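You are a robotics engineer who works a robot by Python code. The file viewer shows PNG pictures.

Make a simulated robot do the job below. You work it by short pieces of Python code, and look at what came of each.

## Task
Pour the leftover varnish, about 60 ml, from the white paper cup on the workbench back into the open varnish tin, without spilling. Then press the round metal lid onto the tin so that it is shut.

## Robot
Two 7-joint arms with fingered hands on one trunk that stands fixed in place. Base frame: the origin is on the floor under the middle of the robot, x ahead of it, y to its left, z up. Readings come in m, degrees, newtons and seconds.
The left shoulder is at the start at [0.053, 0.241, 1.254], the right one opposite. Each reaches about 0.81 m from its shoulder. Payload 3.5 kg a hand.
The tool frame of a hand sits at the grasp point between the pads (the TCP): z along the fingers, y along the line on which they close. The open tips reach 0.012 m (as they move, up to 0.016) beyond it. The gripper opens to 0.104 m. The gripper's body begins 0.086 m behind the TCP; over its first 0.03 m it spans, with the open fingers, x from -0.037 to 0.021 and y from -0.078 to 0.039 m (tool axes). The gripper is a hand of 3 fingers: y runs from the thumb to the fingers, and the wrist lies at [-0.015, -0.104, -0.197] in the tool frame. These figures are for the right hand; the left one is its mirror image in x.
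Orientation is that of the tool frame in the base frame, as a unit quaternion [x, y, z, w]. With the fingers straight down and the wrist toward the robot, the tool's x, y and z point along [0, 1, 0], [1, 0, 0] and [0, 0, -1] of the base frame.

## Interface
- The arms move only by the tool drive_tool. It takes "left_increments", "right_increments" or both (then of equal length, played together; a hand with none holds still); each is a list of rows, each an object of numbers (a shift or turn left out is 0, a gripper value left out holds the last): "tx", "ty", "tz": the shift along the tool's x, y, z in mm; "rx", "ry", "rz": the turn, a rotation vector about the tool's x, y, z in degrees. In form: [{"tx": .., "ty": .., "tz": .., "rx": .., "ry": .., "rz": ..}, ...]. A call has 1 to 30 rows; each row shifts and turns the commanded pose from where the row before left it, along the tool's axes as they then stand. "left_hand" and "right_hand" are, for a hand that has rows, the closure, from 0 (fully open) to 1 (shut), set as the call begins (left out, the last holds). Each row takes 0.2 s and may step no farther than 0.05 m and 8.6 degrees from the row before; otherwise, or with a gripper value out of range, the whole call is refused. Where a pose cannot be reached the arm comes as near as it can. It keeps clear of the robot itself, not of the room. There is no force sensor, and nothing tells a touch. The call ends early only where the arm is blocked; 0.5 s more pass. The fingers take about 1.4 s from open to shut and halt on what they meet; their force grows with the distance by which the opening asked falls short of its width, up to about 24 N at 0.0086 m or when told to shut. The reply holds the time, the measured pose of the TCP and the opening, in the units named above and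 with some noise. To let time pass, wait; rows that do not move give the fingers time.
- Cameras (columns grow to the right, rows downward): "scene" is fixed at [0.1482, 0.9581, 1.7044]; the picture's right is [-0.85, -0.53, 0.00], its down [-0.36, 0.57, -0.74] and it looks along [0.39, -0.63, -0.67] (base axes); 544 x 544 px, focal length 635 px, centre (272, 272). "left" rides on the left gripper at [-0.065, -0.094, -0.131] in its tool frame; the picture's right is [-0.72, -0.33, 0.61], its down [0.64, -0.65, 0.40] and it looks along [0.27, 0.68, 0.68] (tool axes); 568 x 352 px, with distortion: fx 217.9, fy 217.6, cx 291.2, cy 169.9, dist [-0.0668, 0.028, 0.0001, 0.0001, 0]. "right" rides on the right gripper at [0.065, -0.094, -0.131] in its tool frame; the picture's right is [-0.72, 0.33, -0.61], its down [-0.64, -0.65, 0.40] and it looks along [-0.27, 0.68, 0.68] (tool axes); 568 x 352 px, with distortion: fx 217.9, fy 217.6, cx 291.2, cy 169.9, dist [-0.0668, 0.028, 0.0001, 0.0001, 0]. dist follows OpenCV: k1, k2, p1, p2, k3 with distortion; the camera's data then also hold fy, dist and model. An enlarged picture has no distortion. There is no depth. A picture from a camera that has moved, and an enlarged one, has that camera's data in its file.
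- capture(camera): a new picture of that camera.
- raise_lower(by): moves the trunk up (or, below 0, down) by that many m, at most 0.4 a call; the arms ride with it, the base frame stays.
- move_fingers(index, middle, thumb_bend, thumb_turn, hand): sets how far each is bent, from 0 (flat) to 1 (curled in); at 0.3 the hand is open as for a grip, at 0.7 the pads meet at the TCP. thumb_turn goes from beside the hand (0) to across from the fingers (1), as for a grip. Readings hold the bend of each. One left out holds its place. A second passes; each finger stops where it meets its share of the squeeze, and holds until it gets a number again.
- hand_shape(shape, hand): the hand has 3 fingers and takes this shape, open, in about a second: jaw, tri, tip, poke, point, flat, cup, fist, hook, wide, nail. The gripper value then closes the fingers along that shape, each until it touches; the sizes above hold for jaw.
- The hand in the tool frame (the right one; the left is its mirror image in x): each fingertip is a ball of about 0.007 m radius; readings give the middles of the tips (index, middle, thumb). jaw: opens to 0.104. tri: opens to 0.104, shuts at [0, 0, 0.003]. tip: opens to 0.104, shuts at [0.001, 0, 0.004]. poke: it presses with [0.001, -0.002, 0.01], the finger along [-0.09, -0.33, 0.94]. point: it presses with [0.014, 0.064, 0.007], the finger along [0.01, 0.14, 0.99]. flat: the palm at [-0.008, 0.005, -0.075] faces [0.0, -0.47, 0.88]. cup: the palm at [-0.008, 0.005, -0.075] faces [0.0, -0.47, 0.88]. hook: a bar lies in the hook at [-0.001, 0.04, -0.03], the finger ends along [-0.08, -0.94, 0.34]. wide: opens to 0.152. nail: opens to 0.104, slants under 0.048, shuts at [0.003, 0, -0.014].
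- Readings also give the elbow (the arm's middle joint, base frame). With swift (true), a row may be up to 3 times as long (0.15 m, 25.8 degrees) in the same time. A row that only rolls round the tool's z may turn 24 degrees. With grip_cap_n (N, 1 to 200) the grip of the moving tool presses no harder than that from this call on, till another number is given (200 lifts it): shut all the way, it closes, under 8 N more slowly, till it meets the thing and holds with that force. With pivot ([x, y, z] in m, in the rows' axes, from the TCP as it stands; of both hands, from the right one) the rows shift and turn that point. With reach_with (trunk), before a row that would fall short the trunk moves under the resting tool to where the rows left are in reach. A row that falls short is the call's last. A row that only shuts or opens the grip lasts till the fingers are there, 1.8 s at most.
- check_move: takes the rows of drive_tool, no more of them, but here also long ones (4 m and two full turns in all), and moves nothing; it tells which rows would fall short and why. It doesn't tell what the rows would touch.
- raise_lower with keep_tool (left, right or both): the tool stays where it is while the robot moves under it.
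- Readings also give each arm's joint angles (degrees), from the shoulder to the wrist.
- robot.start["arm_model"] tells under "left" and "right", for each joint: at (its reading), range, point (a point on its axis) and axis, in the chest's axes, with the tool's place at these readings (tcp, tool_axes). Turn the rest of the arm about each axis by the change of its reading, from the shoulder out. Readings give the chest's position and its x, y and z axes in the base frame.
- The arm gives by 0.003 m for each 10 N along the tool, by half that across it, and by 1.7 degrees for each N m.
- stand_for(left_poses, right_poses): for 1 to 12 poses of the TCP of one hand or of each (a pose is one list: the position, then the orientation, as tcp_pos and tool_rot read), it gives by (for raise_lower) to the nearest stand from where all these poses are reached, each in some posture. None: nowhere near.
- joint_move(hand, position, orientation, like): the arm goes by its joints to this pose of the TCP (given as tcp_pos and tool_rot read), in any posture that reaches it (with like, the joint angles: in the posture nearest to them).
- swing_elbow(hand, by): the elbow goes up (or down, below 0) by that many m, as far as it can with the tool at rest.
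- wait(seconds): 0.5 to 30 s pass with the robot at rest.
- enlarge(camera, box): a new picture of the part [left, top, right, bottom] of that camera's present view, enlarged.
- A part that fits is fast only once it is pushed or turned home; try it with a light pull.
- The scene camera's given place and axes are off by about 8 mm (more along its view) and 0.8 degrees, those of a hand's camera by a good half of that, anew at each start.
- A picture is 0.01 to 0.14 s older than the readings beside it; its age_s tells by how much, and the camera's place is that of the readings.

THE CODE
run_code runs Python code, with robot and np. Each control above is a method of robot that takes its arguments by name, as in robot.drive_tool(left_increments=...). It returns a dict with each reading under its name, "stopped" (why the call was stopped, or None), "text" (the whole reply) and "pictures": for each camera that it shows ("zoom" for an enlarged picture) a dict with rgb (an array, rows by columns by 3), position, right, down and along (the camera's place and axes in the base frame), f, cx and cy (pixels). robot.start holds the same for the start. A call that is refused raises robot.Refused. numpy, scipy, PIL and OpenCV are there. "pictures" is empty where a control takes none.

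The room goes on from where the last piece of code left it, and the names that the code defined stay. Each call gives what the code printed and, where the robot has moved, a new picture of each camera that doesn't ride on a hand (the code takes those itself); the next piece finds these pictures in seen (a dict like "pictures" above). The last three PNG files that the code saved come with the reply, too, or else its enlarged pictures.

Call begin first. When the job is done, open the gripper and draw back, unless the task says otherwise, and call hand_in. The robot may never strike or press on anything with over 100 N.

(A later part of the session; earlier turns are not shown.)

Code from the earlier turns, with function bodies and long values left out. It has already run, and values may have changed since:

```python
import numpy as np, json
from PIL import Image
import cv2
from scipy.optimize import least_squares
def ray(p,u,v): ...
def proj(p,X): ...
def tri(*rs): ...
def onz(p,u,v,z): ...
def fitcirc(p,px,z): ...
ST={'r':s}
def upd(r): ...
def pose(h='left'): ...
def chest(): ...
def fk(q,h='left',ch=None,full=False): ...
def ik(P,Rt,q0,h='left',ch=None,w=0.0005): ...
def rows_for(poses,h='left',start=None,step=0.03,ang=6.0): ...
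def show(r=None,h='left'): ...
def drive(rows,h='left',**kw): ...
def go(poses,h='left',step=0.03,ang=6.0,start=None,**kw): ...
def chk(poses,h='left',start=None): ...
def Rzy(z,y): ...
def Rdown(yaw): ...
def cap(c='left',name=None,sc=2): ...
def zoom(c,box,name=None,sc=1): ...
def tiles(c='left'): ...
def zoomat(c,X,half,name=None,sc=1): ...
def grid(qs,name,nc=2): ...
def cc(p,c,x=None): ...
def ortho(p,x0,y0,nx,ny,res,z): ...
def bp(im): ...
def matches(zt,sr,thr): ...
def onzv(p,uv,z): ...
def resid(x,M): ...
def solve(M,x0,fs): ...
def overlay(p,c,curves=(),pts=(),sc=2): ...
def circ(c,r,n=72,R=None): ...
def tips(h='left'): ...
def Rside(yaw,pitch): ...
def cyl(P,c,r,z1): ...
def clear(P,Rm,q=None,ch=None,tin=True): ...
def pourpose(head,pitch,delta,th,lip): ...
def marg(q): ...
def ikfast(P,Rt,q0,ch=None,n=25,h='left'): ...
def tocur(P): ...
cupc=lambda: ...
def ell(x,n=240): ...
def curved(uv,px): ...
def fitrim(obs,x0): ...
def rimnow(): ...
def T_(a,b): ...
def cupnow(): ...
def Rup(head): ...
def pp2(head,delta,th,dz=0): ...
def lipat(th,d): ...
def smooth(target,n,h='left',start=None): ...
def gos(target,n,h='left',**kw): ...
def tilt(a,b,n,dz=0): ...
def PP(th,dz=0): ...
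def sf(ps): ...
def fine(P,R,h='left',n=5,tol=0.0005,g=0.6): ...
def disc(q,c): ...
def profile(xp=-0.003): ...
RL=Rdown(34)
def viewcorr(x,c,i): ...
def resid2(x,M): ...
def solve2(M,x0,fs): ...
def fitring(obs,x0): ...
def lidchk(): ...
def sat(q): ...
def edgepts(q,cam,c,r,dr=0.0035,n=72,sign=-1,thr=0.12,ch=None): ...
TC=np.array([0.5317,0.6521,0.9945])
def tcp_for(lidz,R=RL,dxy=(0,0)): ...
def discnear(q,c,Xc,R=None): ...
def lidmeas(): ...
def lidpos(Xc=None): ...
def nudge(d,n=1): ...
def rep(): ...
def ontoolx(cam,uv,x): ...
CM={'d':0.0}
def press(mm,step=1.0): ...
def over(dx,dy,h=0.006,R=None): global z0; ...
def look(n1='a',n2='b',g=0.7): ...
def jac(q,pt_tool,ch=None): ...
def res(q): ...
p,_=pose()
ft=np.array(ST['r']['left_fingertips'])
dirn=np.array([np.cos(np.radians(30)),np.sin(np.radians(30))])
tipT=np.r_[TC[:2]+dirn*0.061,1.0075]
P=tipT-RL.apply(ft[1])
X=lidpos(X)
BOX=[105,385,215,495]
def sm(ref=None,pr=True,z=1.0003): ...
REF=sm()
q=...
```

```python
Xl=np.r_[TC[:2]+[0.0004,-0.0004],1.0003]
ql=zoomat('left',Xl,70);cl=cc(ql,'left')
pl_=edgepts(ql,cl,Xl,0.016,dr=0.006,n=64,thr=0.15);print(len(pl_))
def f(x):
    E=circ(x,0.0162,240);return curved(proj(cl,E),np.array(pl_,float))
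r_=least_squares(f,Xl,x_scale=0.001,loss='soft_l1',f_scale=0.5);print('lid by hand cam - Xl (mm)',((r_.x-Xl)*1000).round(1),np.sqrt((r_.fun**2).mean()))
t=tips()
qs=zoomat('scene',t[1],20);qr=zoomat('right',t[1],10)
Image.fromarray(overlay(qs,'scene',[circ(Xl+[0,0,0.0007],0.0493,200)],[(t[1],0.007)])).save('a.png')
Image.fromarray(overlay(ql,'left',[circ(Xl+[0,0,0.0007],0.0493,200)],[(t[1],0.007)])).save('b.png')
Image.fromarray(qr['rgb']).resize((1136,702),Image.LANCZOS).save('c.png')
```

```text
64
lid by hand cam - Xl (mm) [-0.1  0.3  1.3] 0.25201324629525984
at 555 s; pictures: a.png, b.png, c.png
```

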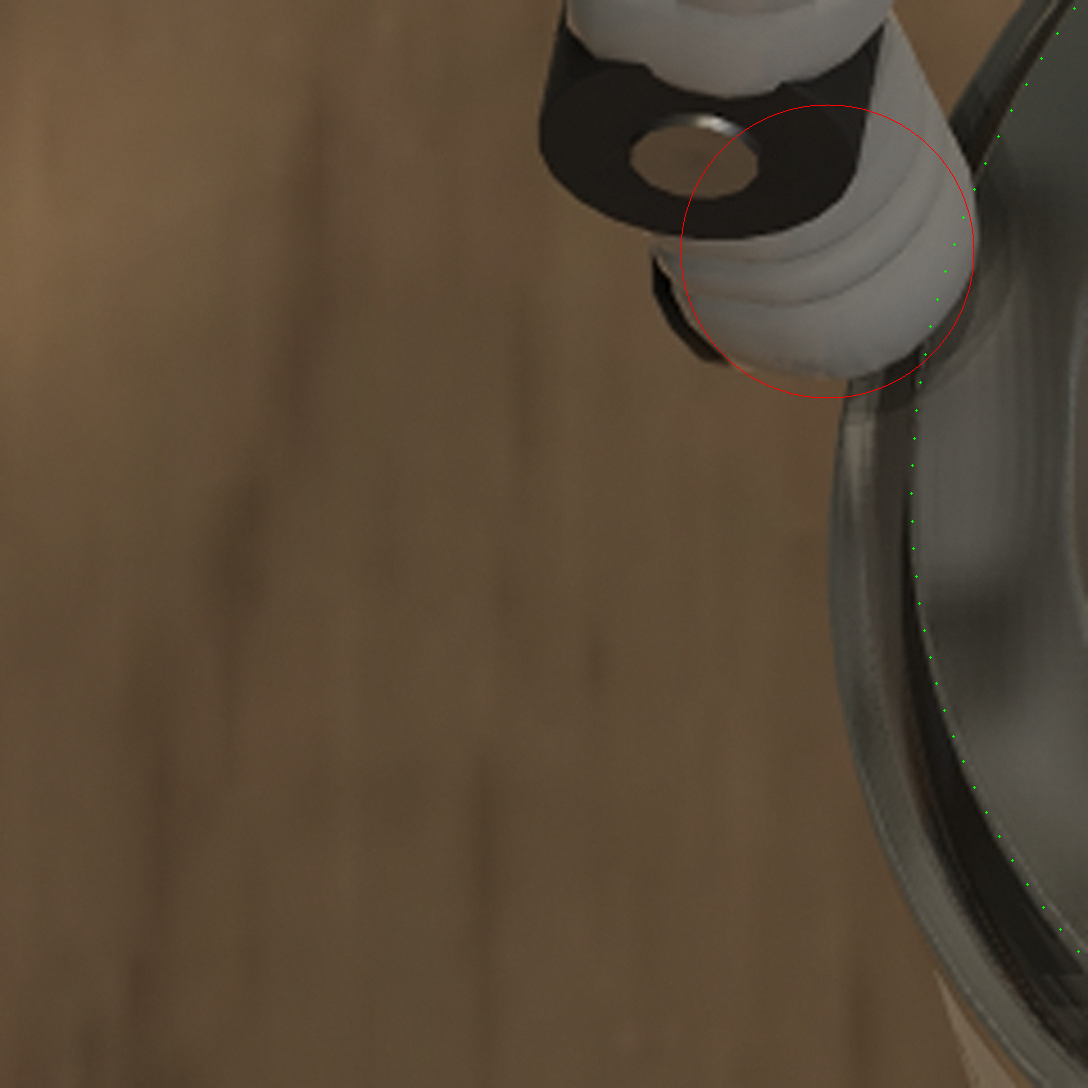

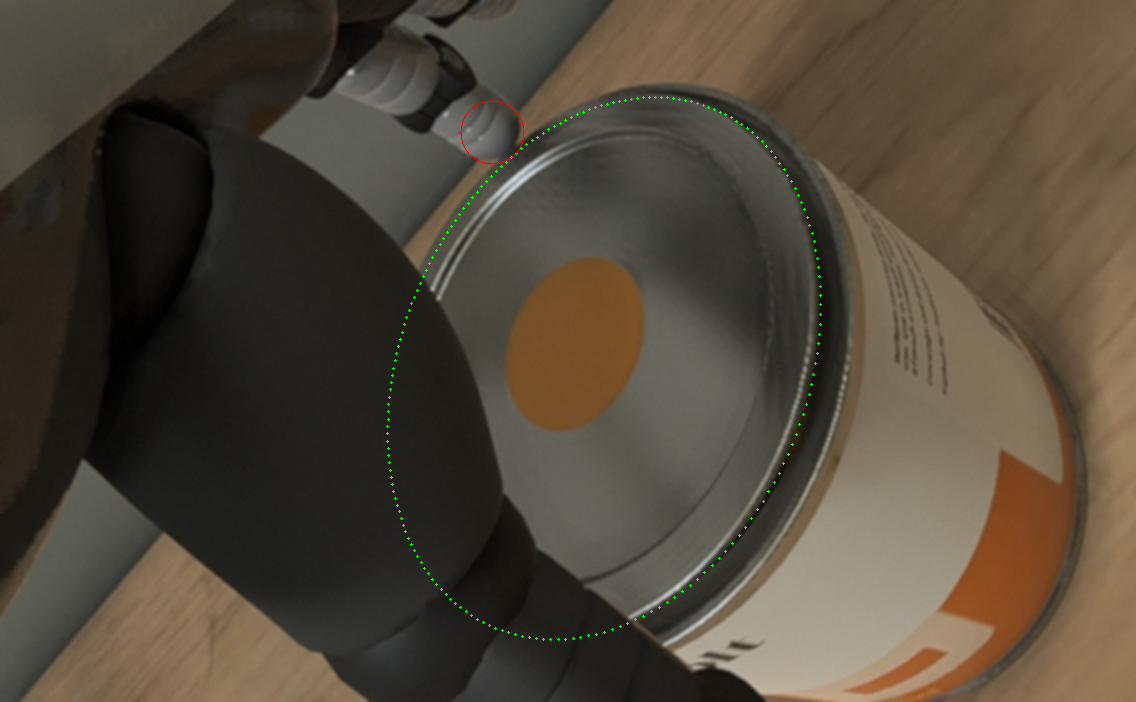

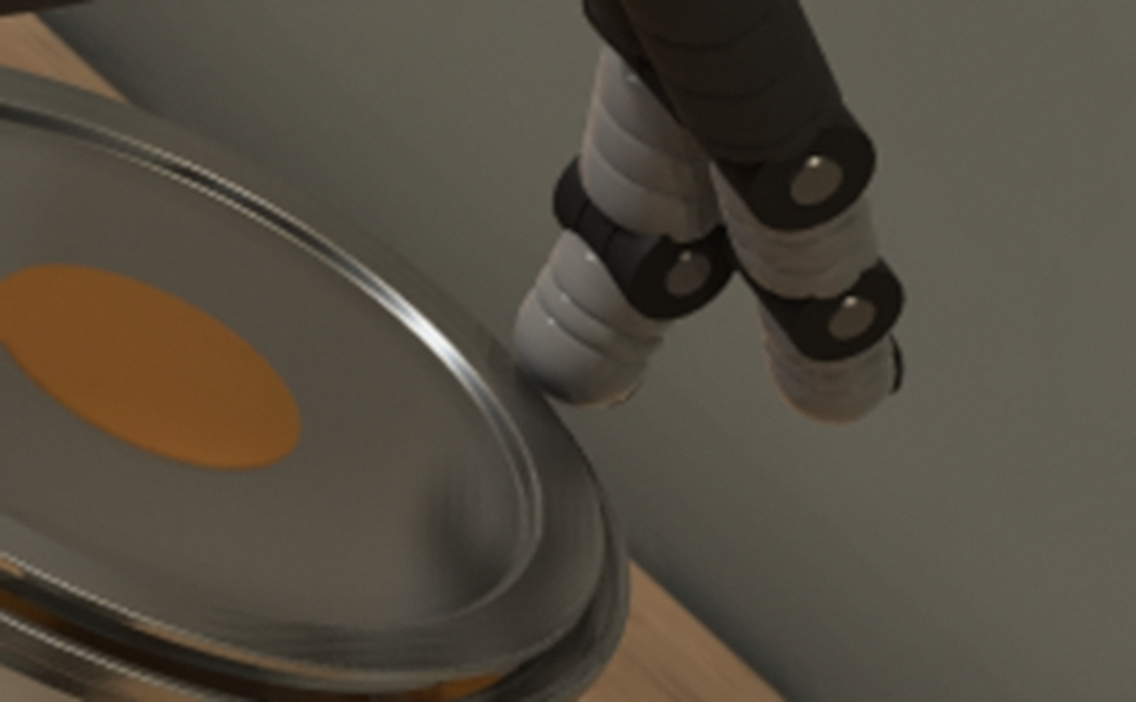

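```python
upd(robot.move_fingers(middle=0.19,hand='left'));rep();sm(REF)
zA=pose()[0][2]
for i in range(3):
    nudge([0,0,-0.001],1);rep()
    if zA-pose()[0][2]>0.0013: break
def lidxy(q):
    c=cc(q,'scene');f_,e=fitcirc(c,edgepts(q,c,np.r_[TC[:2],1.0003],0.016,dr=0.006,n=64,thr=0.18),1.0003);return (f_[:2]-TC[:2])*1000
for m in (0.205,0.215,0.222,0.23,0.238):
    upd(robot.move_fingers(middle=m,hand='left'));print(m,end=' ');rep();q=sm(REF)
    if np.linalg.norm(lidxy(q)-[0.38,-0.38])>0.3: break
t=tips();qs=zoomat('scene',t[1],20);qr=zoomat('right',t[1],10)
Image.fromarray(overlay(qs,'scene',[circ(Xl+[0,0,0.0007],0.0493,200)],[(t[1],0.007)])).save('a.png')
Image.fromarray(qr['rgb']).resize((1136,702),Image.LANCZOS).save('c.png')
```

```text
tip r 0.0605 z 1.006 ang 32.2 [0.0108, 0.0779, 0.0002] thumb r 0.101
lid xy mm [ 0.38 -0.39] r 0.0163 e 0.0 64 tin shift px [ 0.06 -0.  ]
tip r 0.0608 z 1.0073 ang 30.1 [0.0108, 0.0779, 0.0002] thumb r 0.1011
tip r 0.0605 z 1.0058 ang 30.7 [0.0108, 0.0779, 0.0002] thumb r 0.1012
tip r 0.0607 z 1.003 ang 31.4 [0.0108, 0.0779, 0.0002] thumb r 0.1009
0.205 tip r 0.0588 z 1.0032 ang 30.9 [0.0104, 0.0759, -0.0001] thumb r 0.1009
lid xy mm [ 0.38 -0.4 ] r 0.0163 e 0.0 64 tin shift px [ 0.06 -0.01]
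0.215 tip r 0.0575 z 1.0024 ang 31.4 [0.011, 0.0746, 0.0009] thumb r 0.1008
lid xy mm [ 0.37 -0.39] r 0.0163 e 0.0 64 tin shift px [ 0.06 -0.  ]
0.222 tip r 0.0566 z 1.0016 ang 29.2 [0.0098, 0.0718, 0.0029] thumb r 0.0992
lid xy mm [-0.6  -1.34] r 0.0163 e 0.0 64 tin shift px [ 3.56 -0.13]
at 560 s; pictures: scene, a.png, c.png
```

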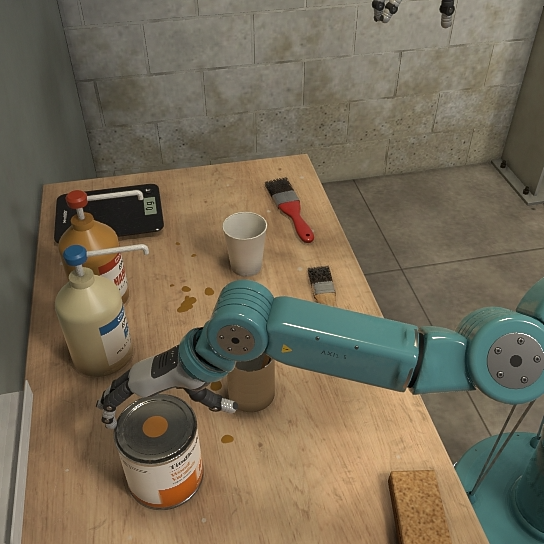

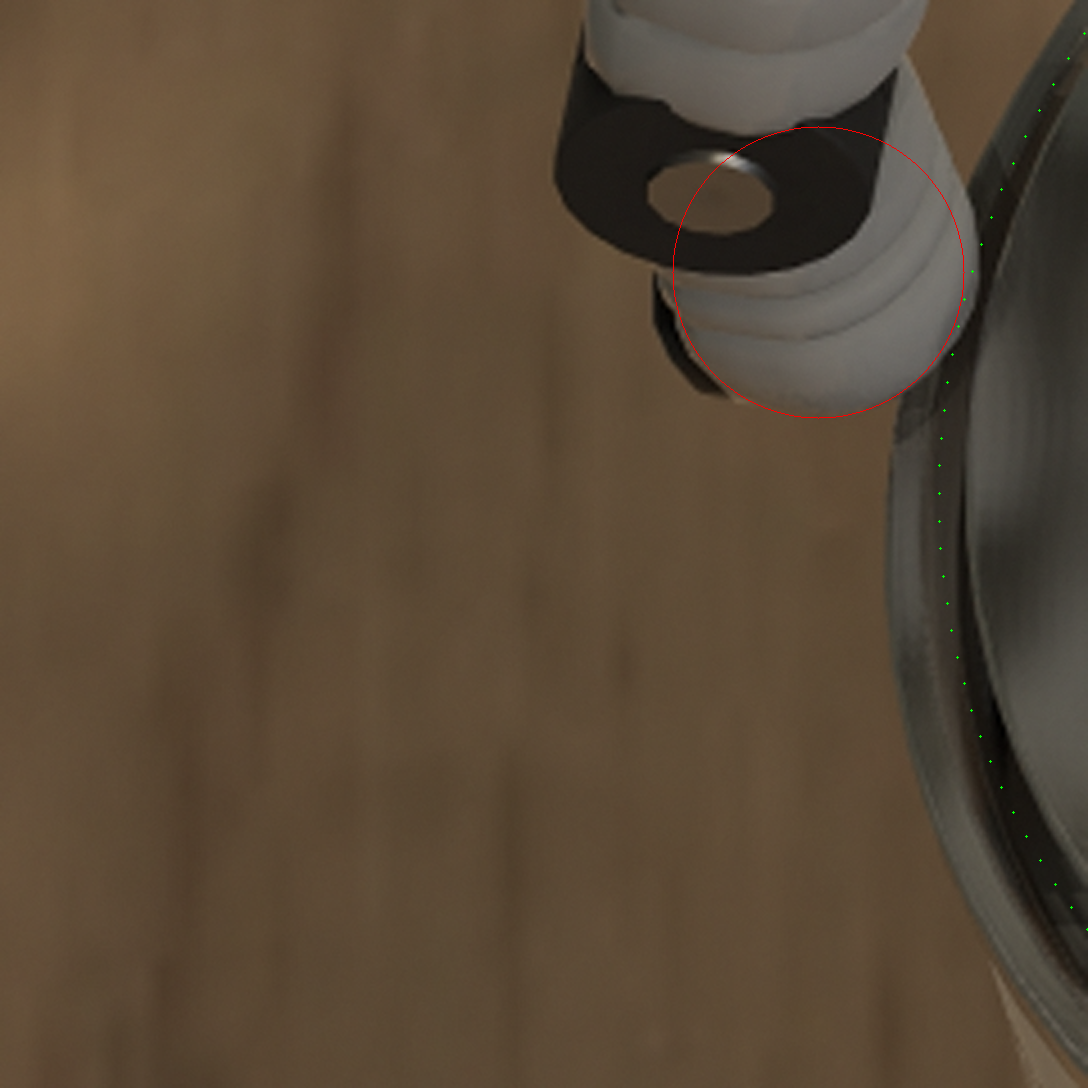

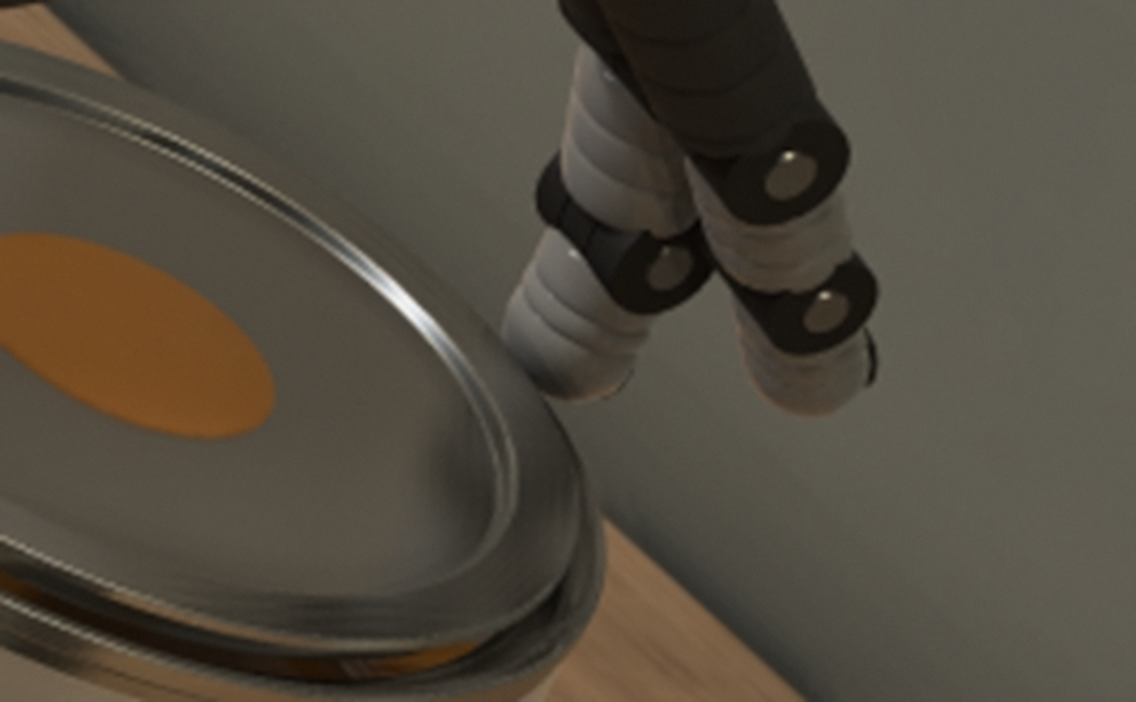

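```python
upd(robot.move_fingers(middle=0.19,hand='left'));rep();q=sm(REF)
zA=pose()[0][2]
for i in range(5):
    nudge([0,0,0.001],1);rep()
    if tips()[1,2]>1.0050: break
REF2=sm(REF);L0=lidxy(REF2)
for m in (0.215,0.225,0.233,0.24,0.247):
    upd(robot.move_fingers(middle=m,hand='left'));print(m,end=' ');rep();q=sm(REF2)
    if np.linalg.norm(lidxy(q)-L0)>0.3: break
t=tips();qs=zoomat('scene',t[1],20);qr=zoomat('right',t[1],10)
Image.fromarray(overlay(qs,'scene',[],[(t[1],0.007)])).save('a.png')
Image.fromarray(qr['rgb']).resize((1136,702),Image.LANCZOS).save('c.png')
```

```text
tip r 0.0609 z 1.0043 ang 30.5 [0.0103, 0.0789, 0.0] thumb r 0.1017
lid xy mm [-0.56 -1.36] r 0.0163 e 0.0 64 tin shift px [ 3.5  -0.19]
tip r 0.0613 z 1.0059 ang 30.3 [0.0101, 0.0784, -0.0003] thumb r 0.1009
lid xy mm [-0.57 -1.35] r 0.0163 e 0.0 64 tin shift px [ 3.49 -0.17]
0.215 tip r 0.0575 z 1.0048 ang 30.4 [0.0103, 0.0746, 0.0008] thumb r 0.1009
lid xy mm [-0.57 -1.35] r 0.0163 e 0.0 64 tin shift px [ 0. -0.]
0.225 tip r 0.0556 z 1.0046 ang 30.0 [0.01, 0.0722, 0.0014] thumb r 0.1004
lid xy mm [-0.58 -1.36] r 0.0163 e 0.0 64 tin shift px [ 0.05 -0.01]
0.233 tip r 0.0536 z 1.0031 ang 30.7 [0.0109, 0.0707, 0.0022] thumb r 0.1009
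lid xy mm [-2.88 -3.03] r 0.0163 e 0.0 64 tin shift px [9.51 0.05]
at 565 s; pictures: scene, a.png, c.png
```

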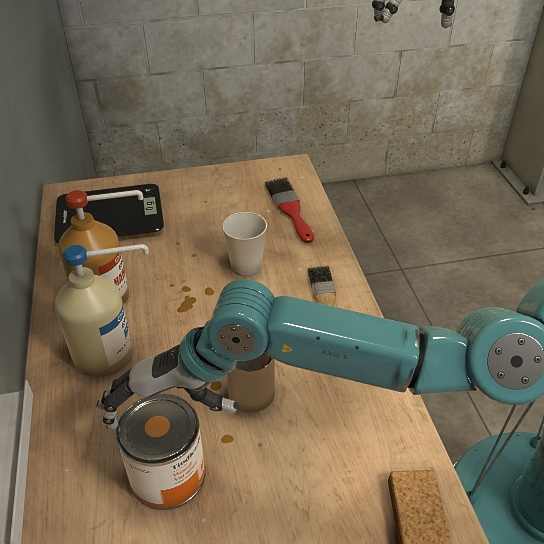

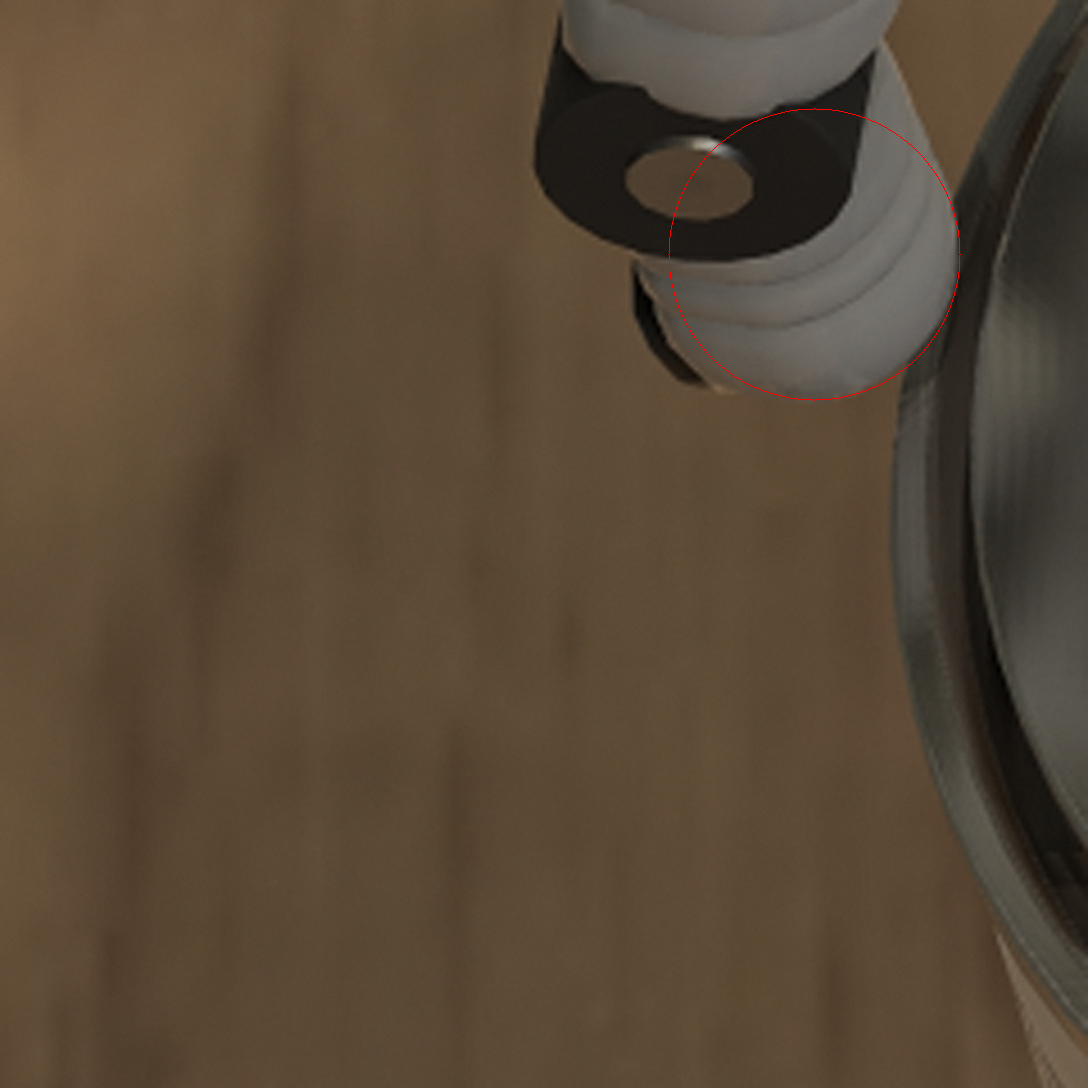

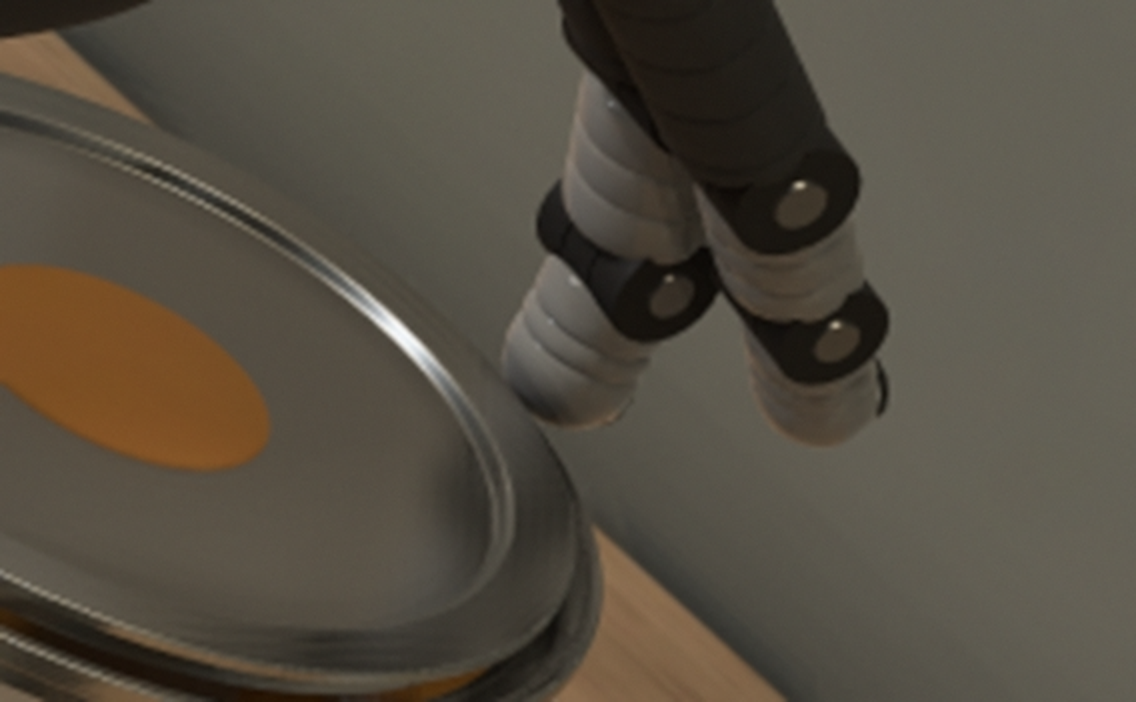

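```python
upd(robot.move_fingers(middle=0.2,hand='left'));nudge([0,0,0.02],3)
upd(robot.move_fingers(middle=0.3,hand='left'));upd(robot.wait(seconds=0.5))
REF3=sm(REF);L0=lidxy(REF3)
ft=np.array(ST['r']['left_fingertips']);print(ft)
C2=TC[:2]+L0/1000
tipT=np.r_[C2+0.027*dirn,1.0018+0.007+0.003]
P=tipT-RL.apply(ft[1]);print(P,(P+RL.apply(ft)-TC).round(4))
go([(P+[0,0,0.012],RL),(P,RL)],step=0.006)
z0=pose()[0].copy();CM['d']=0.0
for i in range(3):
    r=drive([dict(tz=1.0)]*2);CM['d']+=2
    print(CM['d'],((z0-pose()[0])*1000).round(1),tips()[1].round(4),r['left_fingertips'][1])
q=sm(REF3)
t=tips();qr=zoomat('right',t[1],14)
Image.fromarray(q['rgb']).save('a.png');Image.fromarray(qr['rgb']).resize((1136,702),Image.LANCZOS).save('c.png')
```

```text
lid xy mm [-2.86 -3.02] r 0.0163 e 0.0 64 tin shift px [13.36 -0.3 ]
[[-0.0097  0.0856 -0.0128]
 [ 0.0111  0.0587  0.0045]
 [ 0.     -0.0827 -0.0162]]
[0.5098 0.6205 1.0163] [[ 0.0545  0.0083  0.0346]
 [ 0.0205  0.0105  0.0173]
 [-0.0905 -0.0778  0.038 ]]
err mm [-0.6678 -1.55    2.4   ] deg 0.26
t 570.0 stop None pos [0.5091, 0.619, 1.0187] rot [0.469, 0.883, -0.002, 0.001] gap 0.1537 q [31.8, 49.8, -0.8, 66.1, 33.2, -66.4, 17.3] elb [0.157, 0.4735, 1.1802] chest [0.0183, -0.0008, 1.3359]
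2.0 [-1.  -0.4  3.8] [0.5525 0.6614 1.0102] [0.0111, 0.0587, 0.0045]
4.0 [-1.1 -1.   6. ] [0.5526 0.662  1.0082] [0.0111, 0.0587, 0.0045]
6.0 [-0.9 -1.1  6.3] [0.5524 0.6622 1.008 ] [0.0111, 0.0587, 0.0045]
lid xy mm [-2.87 -3.02] r 0.0163 e 0.0 64 tin shift px [-0.01 -0.01]
at 572 s; pictures: scene, a.png, c.png
```

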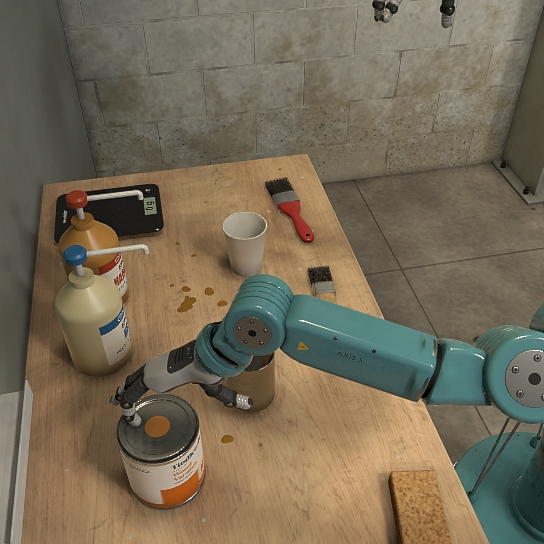

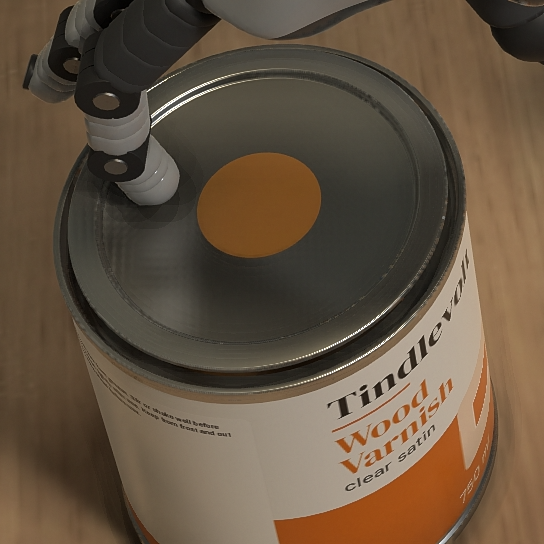

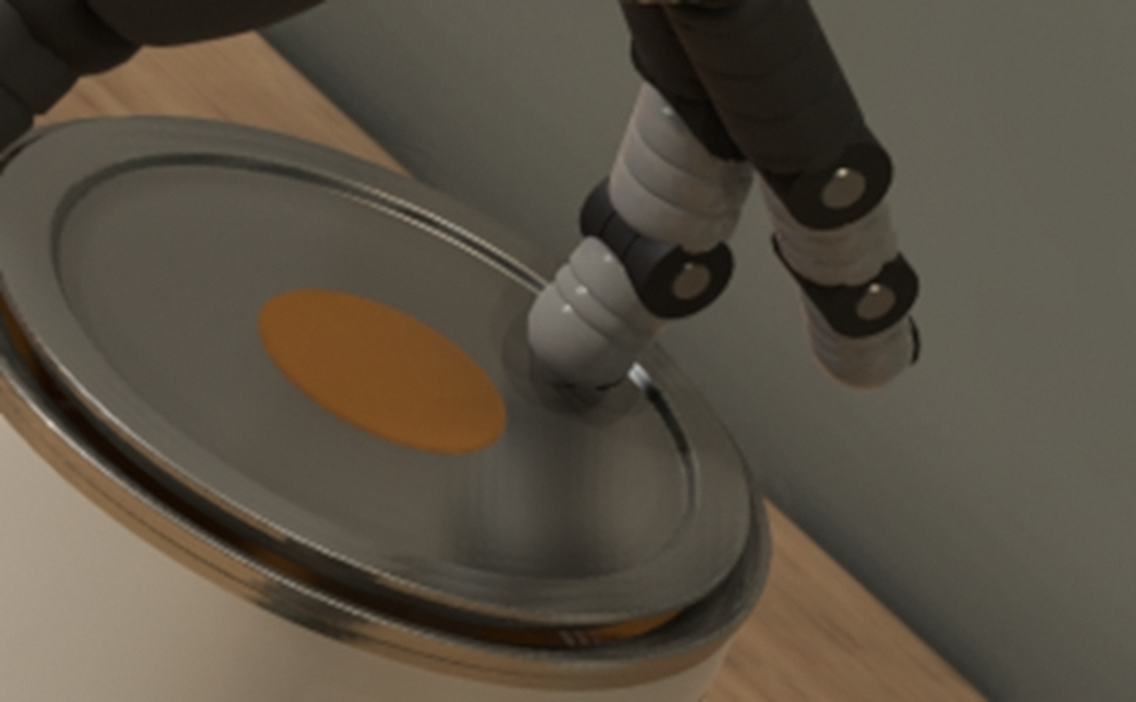

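```python
for i in range(5):
    r=drive([dict(ty=0.5)]*2)
    print(i+1,RL.inv().apply(pose()[0]-z0).round(4)*1000,tips()[1].round(4),r['left_fingertips'][1],end=' ');q=sm(REF3)
    if np.linalg.norm(lidxy(q)-L0)>1.2: break
Image.fromarray(np.hstack([REF3['rgb'],q['rgb']])).save('a.png')
```

```text
1 [-0.4  1.3  6.8] [0.5538 0.6616 1.0092] [0.0107, 0.0596, 0.0028] lid xy mm [-2.89 -3.01] r 0.0163 e 0.0 64 tin shift px [-0.02 -0.02]
2 [1.  2.8 8.3] [0.5546 0.6649 1.0078] [0.0116, 0.0606, 0.0027] lid xy mm [-2.88 -3.02] r 0.0163 e 0.0 64 tin shift px [-0.03 -0.01]
3 [1.1 4.  5.2] [0.5526 0.6632 1.0083] [0.0111, 0.0567, 0.0057] lid xy mm [-2.87 -3.04] r 0.0163 e 0.0 64 tin shift px [-0.02 -0.02]
4 [0.9 4.  5.5] [0.5557 0.6664 1.0086] [0.0123, 0.0611, 0.0047] lid xy mm [-2.85 -3.01] r 0.0163 e 0.0 64 tin shift px [-0.07 -0.02]
5 [0.3 7.4 8.1] [0.5587 0.6706 1.0092] [0.0148, 0.0625, 0.0015] lid xy mm [-2.86 -3.03] r 0.0163 e 0.0 64 tin shift px [-0.05 -0.02]
at 577 s; pictures: scene, a.png
```

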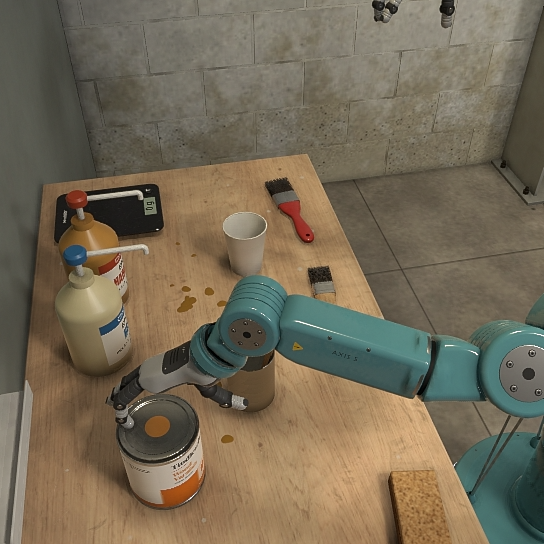

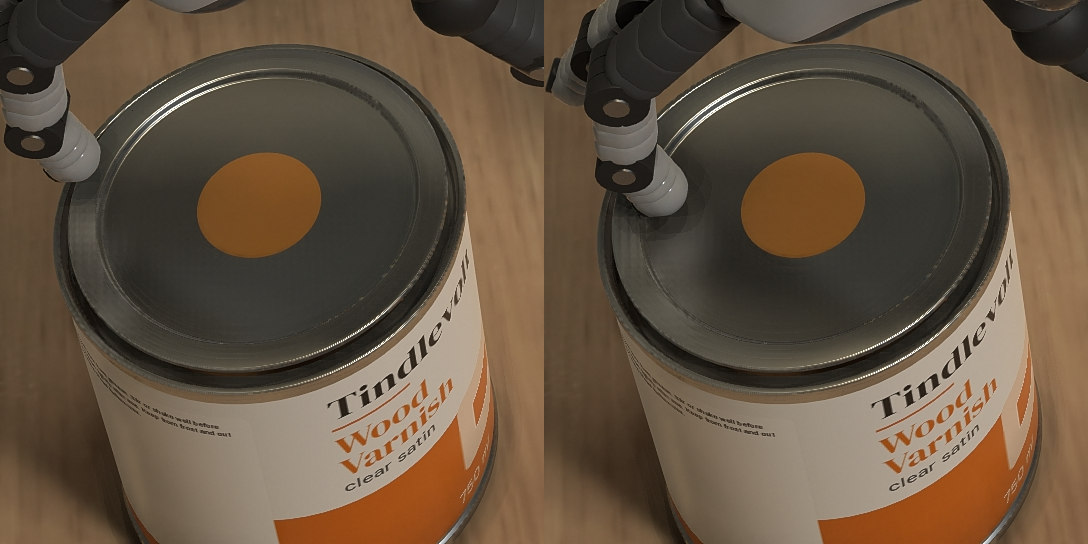

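```python
nudge([0,0,0.012],3);nudge([0,0,0.04],3)
import os,glob
print(os.getcwd());fs=sorted(glob.glob('*'));print(len(fs),fs[-30:])
for d in ('..','/tmp','pictures'):
    try: print(d,os.listdir(d)[:20])
    except Exception as e: print(d,e)
```

```text
/workdir/runs/start0
9 ['a.png', 'b.png', 'c.png', 'left.png', 'now.json', 'pics', 'printed.txt', 'right.png', 's.png']
.. ['start0']
/tmp []
pictures [Errno 2] No such file or directory: 'pictures'
at 579 s; pictures: scene
```

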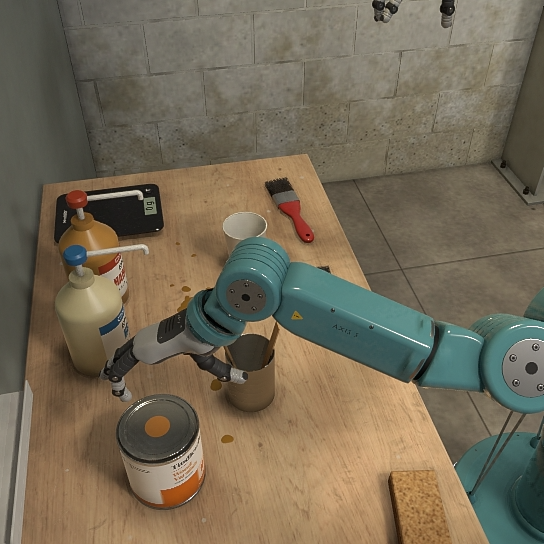

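```python
fs=sorted(glob.glob('pics/*'),key=lambda s:int(os.path.basename(s).split('_')[0]) if os.path.basename(s).split('_')[0].isdigit() else -1)
print(len(fs));print([os.path.basename(f) for f in fs if os.path.basename(f).split('_')[0].isdigit() and int(os.path.basename(f).split('_')[0])>=855 and 'zoom' in f])
im=Image.open('pics/863_zoom.png');print(im.size,im.info)
```

```text
1258
['855_zoom.png', '855_zoom.json', '858_zoom.png', '858_zoom.json', '860_zoom.json', '860_zoom.png', '863_zoom.png', '863_zoom.json', '865_zoom.png', '865_zoom.json', '871_zoom.png', '871_zoom.json', '873_zoom.png', '873_zoom.json', '876_zoom.json', '876_zoom.png', '878_zoom.json', '878_zoom.png', '884_zoom.png', '884_zoom.json', '886_zoom.png', '886_zoom.json', '892_zoom.png', '892_zoom.json', '894_zoom.png', '894_zoom.json', '895_zoom.json', '895_zoom.png', '904_zoom.png', '904_zoom.json', '906_zoom.json', '906_zoom.png', '913_zoom.png', '913_zoom.json', '915_zoom.png', '915_zoom.json', '921_zoom.json', '921_zoom.png', '923_zoom.png', '923_zoom.json', '929_zoom.json', '929_zoom.png', '931_zoom.json', '931_zoom.png', '936_zoom.png', '936_zoom.json', '938_zoom.png', '938_zoom.json', '946_zoom.png', '946_zoom.json', '948_zoom.json', '948_zoom.png', '950_zoom.png', '950_zoom.json', '952_zoom.png', '952_zoom.json', '954_zoom.json', '954_zoom.png', '963_zoom.png', '963_zoom.json', '965_zoom.png', '965_zoom.json', '971_zoom.png', '971_zoom.json', '973_zoom.json', '973_zoom.png', '990_zoom.json', '990_zoom.png', '992_zoom.json', '992_zoom.png', '999_zoom.png', '999_zoom.json', '1001_zoom.json', '1001_zoom.png', '1003_zoom.json', '1003_zoom.png', '1005_zoom.png', '1005_zoom.json', '1007_zoom.png', '1007_zoom.json', '1009_zoom.json', '1009_zoom.png', '1012_zoom.png', '1012_zoom.json', '1014_zoom.json',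 '1014_zoom.png', '1016_zoom.png', '1016_zoom.json', '1019_zoom.json', '1019_zoom.png', '1021_zoom.json', '1021_zoom.png', '1023_zoom.png', '1023_zoom.json', '1025_zoom.json', '1025_zoom.png', '1030_zoom.json', '1030_zoom.png', '1032_zoom.png', '1032_zoom.json', '1034_zoom.png', '1034_zoom.json', '1036_zoom.json', '1036_zoom.png', '1038_zoom.png', '1038_zoom.json', '1041_zoom.json', '1041_zoom.png', '1043_zoom.json', '1043_zoom.png', '1045_zoom.png', '1045_zoom.json', '1047_zoom.json', '1047_zoom.png', '1049_zoom.png', '1049_zoom.json', '1051_zoom.png', '1051_zoom.json', '1053_zoom.png', '1053_zoom.json', '1059_zoom.json', '1059_zoom.png', '1064_zoom.png', '1064_zoom.json', '1066_zoom.png', '1066_zoom.json', '1069_zoom.png', '1069_zoom.json', '1071_zoom.png', '1071_zoom.json', '1073_zoom.json', '1073_zoom.png', '1075_zoom.png', '1075_zoom.json', '1077_zoom.json', '1077_zoom.png']
(544, 544) {}
at 579 s; pictures: none, as the robot has not moved
```

```python
import json
print(json.load(open('pics/863_zoom.json')))
def load(n):
    j=json.load(open(f'pics/{n}_zoom.json'));q={k:(np.array(v) if isinstance(v,list) else v) for k,v in j.items()};q['rgb']=np.array(Image.open(f'pics/{n}_zoom.png').convert('RGB'));return q
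def warp(q,ref):
    def Km(p): return np.array([[p['f'],0,p['cx']-0.5],[0,p['f'],p['cy']-0.5],[0,0,1]])
    def Mm(p): return np.c_[p['right'],p['down'],p['along']]
    H=Km(ref)@np.linalg.inv(Mm(ref))@Mm(q)@np.linalg.inv(Km(q))
    return cv2.warpPerspective(q['rgb'],H,(544,544),flags=cv2.INTER_CUBIC)
nums=sorted({int(os.path.basename(f).split('_')[0]) for f in fs if 'zoom.png' in f and int(os.path.basename(f).split('_')[0])>=800})
W={}
for n in nums:
    q=load(n)
    if q['rgb'].shape[:2]!=(544,544): continue
    try:
        c=cc(q,'scene');ps=edgepts(q,c,np.r_[TC[:2],1.0003],0.016,dr=0.006,n=64,thr=0.18)
        if len(ps)<15: print(n,'few',len(ps));continue
        pw=np.array([onz(c,u,v,1.0003) for u,v in ps])[:,:2] if True else None
        f=lambda x: np.linalg.norm(pw-x,axis=1)*1000-16.27
        r_=least_squares(f,TC[:2],x_scale=0.001,loss='cauchy',f_scale=0.1)
        w=warp(q,REF);W[n]=w
        g=cv2.cvtColor(w,cv2.COLOR_RGB2GRAY).astype(np.float32);g0=cv2.cvtColor(REF['rgb'],cv2.COLOR_RGB2GRAY).astype(np.float32)
        a,b=g0[385:435,300:400],g[385:435,300:400]
        sh=np.round(cv2.phaseCorrelate(a-a.mean(),b-b.mean(),cv2.createHanningWindow(a.shape[::-1],cv2.CV_32F))[0],2)
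        print(n,len(ps),((r_.x-TC[:2])*1000).round(2),sh)
    except Exception as e: print(n,'err',e)
```

```text
{'position': [0.1482, 0.9581, 1.7044], 'right': [-0.8484, -0.5293, 0.0], 'down': [-0.3552, 0.5693, -0.7414], 'along': [0.3924, -0.629, -0.6711], 'f': 3839.5, 'cx': 1045.7, 'cy': -725.3, 'age_s': 0.05}
805 64 [1.88 0.76] [0.49 0.27]
812 64 [1.88 0.74] [0.52 0.26]
819 64 [1.88 0.71] [0.51 0.31]
823 64 [1.92 0.72] [0.08 0.47]
836 64 [1.91 0.73] [0.51 0.29]
843 64 [1.89 0.74] [0.53 0.29]
848 64 [1.92 0.74] [0.52 0.33]
853 64 [1.56 0.57] [0.51 0.22]
858 64 [1.57 0.61] [0.43 0.27]
863 64 [-0.36 -0.2 ] [0.47 0.27]
871 64 [-0.37 -0.21] [0.56 0.28]
876 64 [-0.31 -0.21] [50. 25.]
884 31 [-0.37 -0.21] [50. 25.]
892 60 [-0.36 -0.21] [50. 25.]
904 39 [-0.4 -0.2] [0.14 0.42]
913 34 [-0.38 -0.28] [0.09 0.41]
921 34 [-0.25 -0.19] [0.17 0.28]
929 34 [-0.25 -0.19] [0.15 0.08]
936 33 [-0.24 -0.13] [-0.02  0.27]
946 64 [ 0.33 -0.34] [0.19 0.08]
950 64 [ 0.33 -0.34] [0.05 0.09]
963 64 [ 0.3  -0.34] [ 0.26 -0.08]
971 64 [ 0.28 -0.35] [ 0.21 -0.05]
990 64 [ 0.32 -0.35] [0.04 0.09]
999 64 [ 0.35 -0.36] [0.06 0.06]
1003 64 [ 0.37 -0.39] [0. 0.]
1005 64 [ 0.38 -0.38] [ 0.01 -0.02]
1007 64 [ 0.4  -0.38] [ 0.   -0.01]
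1009 64 [ 0.38 -0.36] [ 0.02 -0.01]
1012 64 [ 0.36 -0.39] [ 0.1  -0.05]
1014 64 [ 0.37 -0.4 ] [ 0.08 -0.03]
1021 few 0
1025 64 [ 0.38 -0.39] [ 0.13 -0.03]
1030 64 [ 0.38 -0.4 ] [ 0.11 -0.04]
1032 64 [ 0.37 -0.39] [ 0.12 -0.04]
1034 64 [-0.6  -1.35] [3.58 0.01]
1036 few 0
1041 64 [-0.56 -1.36] [3.37 0.02]
1043 64 [-0.57 -1.35] [3.38 0.01]
1045 64 [-0.57 -1.35] [ 3.37 -0.01]
1047 64 [-0.58 -1.36] [ 3.41 -0.  ]
1049 64 [-2.88 -3.03] [13.25  0.07]
1051 few 0
1059 64 [-2.86 -3.02] [13.27  0.08]
1064 64 [-2.87 -3.02] [13.22  0.1 ]
1069 64 [-2.88 -3.02] [13.23  0.1 ]
1071 64 [-2.87 -3.02] [13.22  0.08]
1073 64 [-2.87 -3.03] [13.23  0.07]
1075 64 [-2.85 -3.02] [13.7 -0.3]
1077 64 [-2.86 -3.03] [13.72 -0.27]
at 579 s; pictures: none, as the robot has not moved
```

```python
def boost(a,g=0.55): return np.clip((a/255.)**g*255,0,255).astype(np.uint8)
a=load(778)['rgb'];Image.fromarray(boost(a[120:330,140:440])).resize((1200,840),Image.LANCZOS).save('a.png')
Xl=np.r_[TC[:2]+[-0.0032,-0.0027],1.0003]
qr=zoomat('right',Xl+[0,-0.03,-0.003],10);Image.fromarray(boost(qr['rgb'])).resize((1136,702),Image.LANCZOS).save('b.png')
qs=zoomat('scene',Xl+[-0.035,0.028,-0.003],25);Image.fromarray(boost(qs['rgb'])).resize((1088,1088),Image.LANCZOS).save('c.png')
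```

```text
at 579 s; pictures: a.png, b.png, c.png
```

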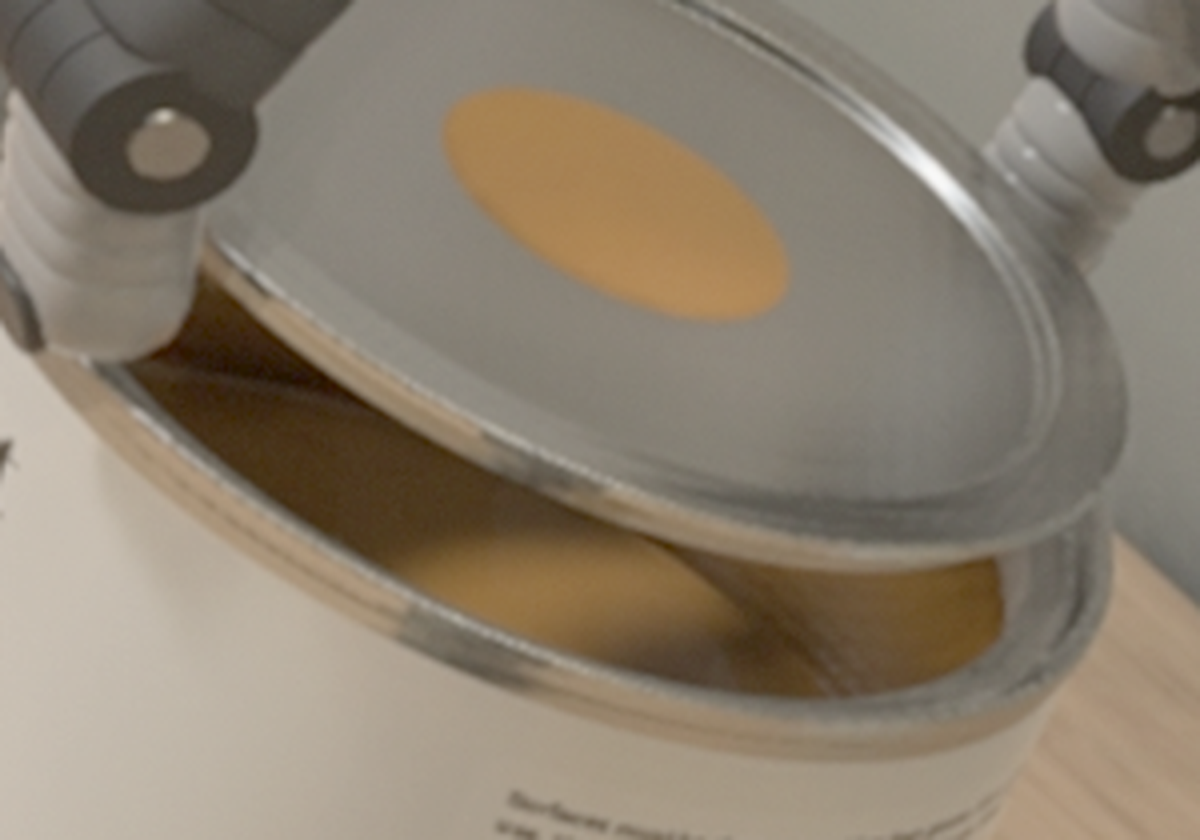

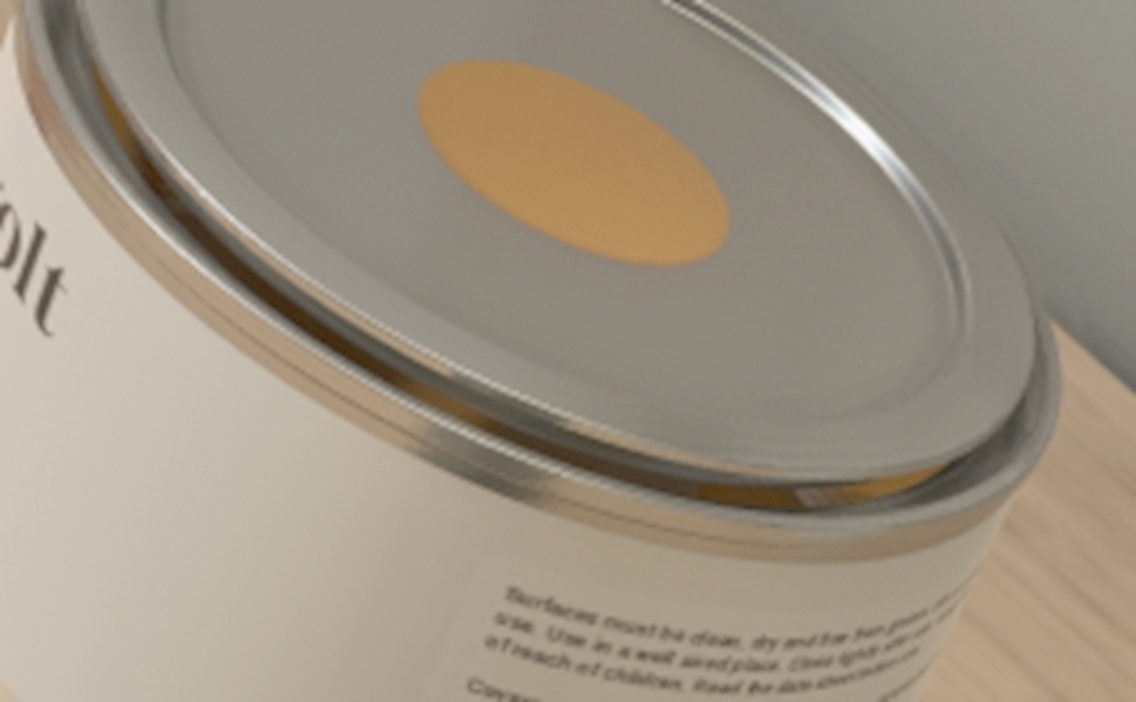

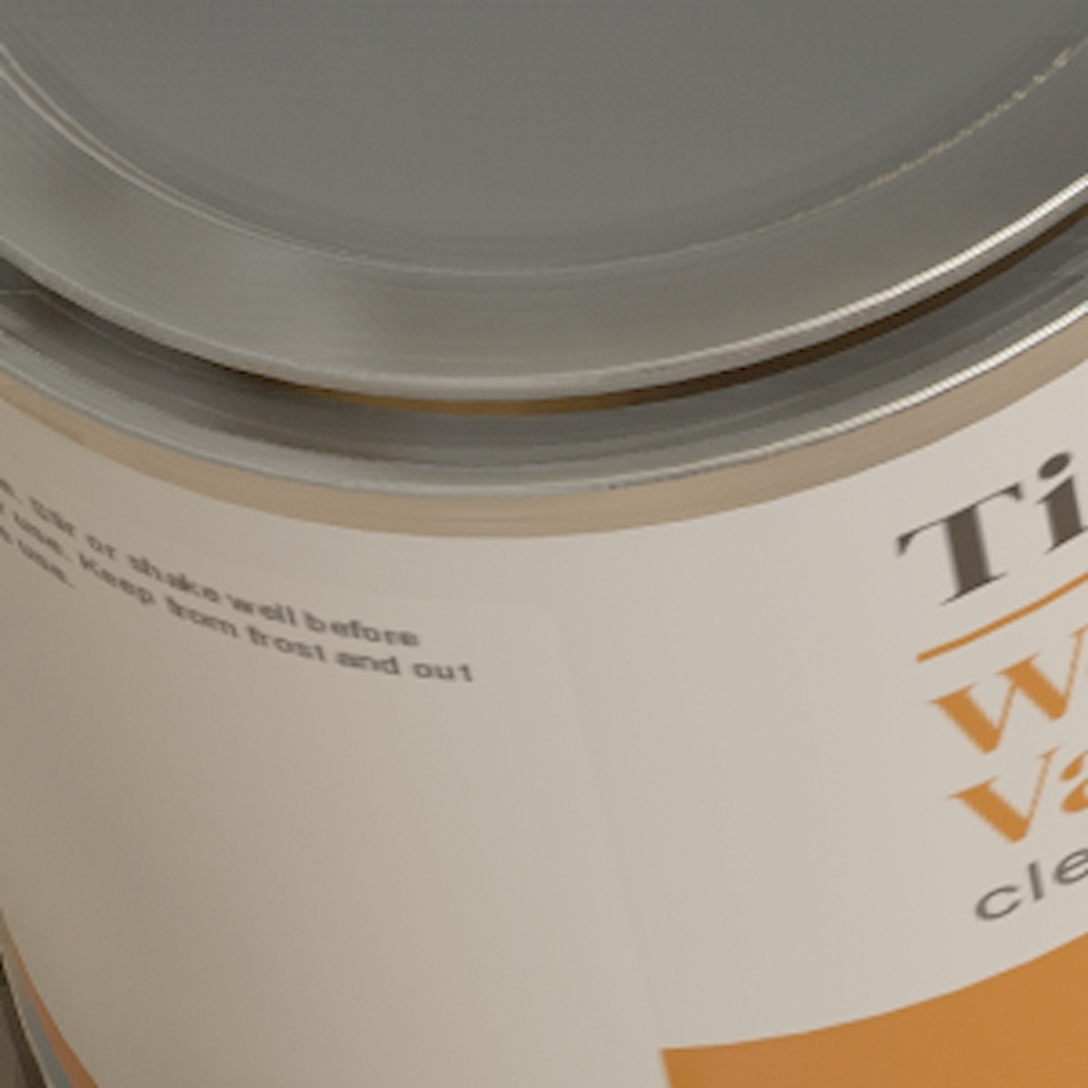

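```python
upd(robot.move_fingers(index=0.0,middle=0.12,hand='left'));upd(robot.wait(seconds=0.7))
ft=np.array(ST['r']['left_fingertips']);print(ft)
REF3=sm(REF);L0=lidxy(REF3);C2=TC[:2]+L0/1000
ex=RL.apply([1,0,0])[:2]
tipT=np.r_[C2+0.004*dirn-0.026*ex,1.008+0.003]
P=tipT-RL.apply(ft[1]);print(P,(P+RL.apply(ft)-TC).round(4))
print({k:round(v,3) for k,v in clear(P,RL.as_matrix()).items()})
```

```text
[[-0.0118  0.0962 -0.0252]
 [ 0.0111  0.089  -0.0062]
 [ 0.     -0.0827 -0.0162]]
lid xy mm [-2.87 -3.04] r 0.0163 e 0.0 64 tin shift px [13.34 -0.31]
[0.4793 0.5705 1.0048] [[ 0.0339 -0.0376  0.0355]
 [ 0.0151 -0.0226  0.0165]
 [-0.121  -0.1278  0.0265]]
{'table': 0.107, 'wall': 0.204, 'pot': 0.042, 'resin': 0.185, 'spout': 0.184, 'hard': 0.29, 'shelf': 0.199, 'lid': 0.196, 'tin': -0.004}
at 581 s; pictures: scene, 1088_zoom.png
```

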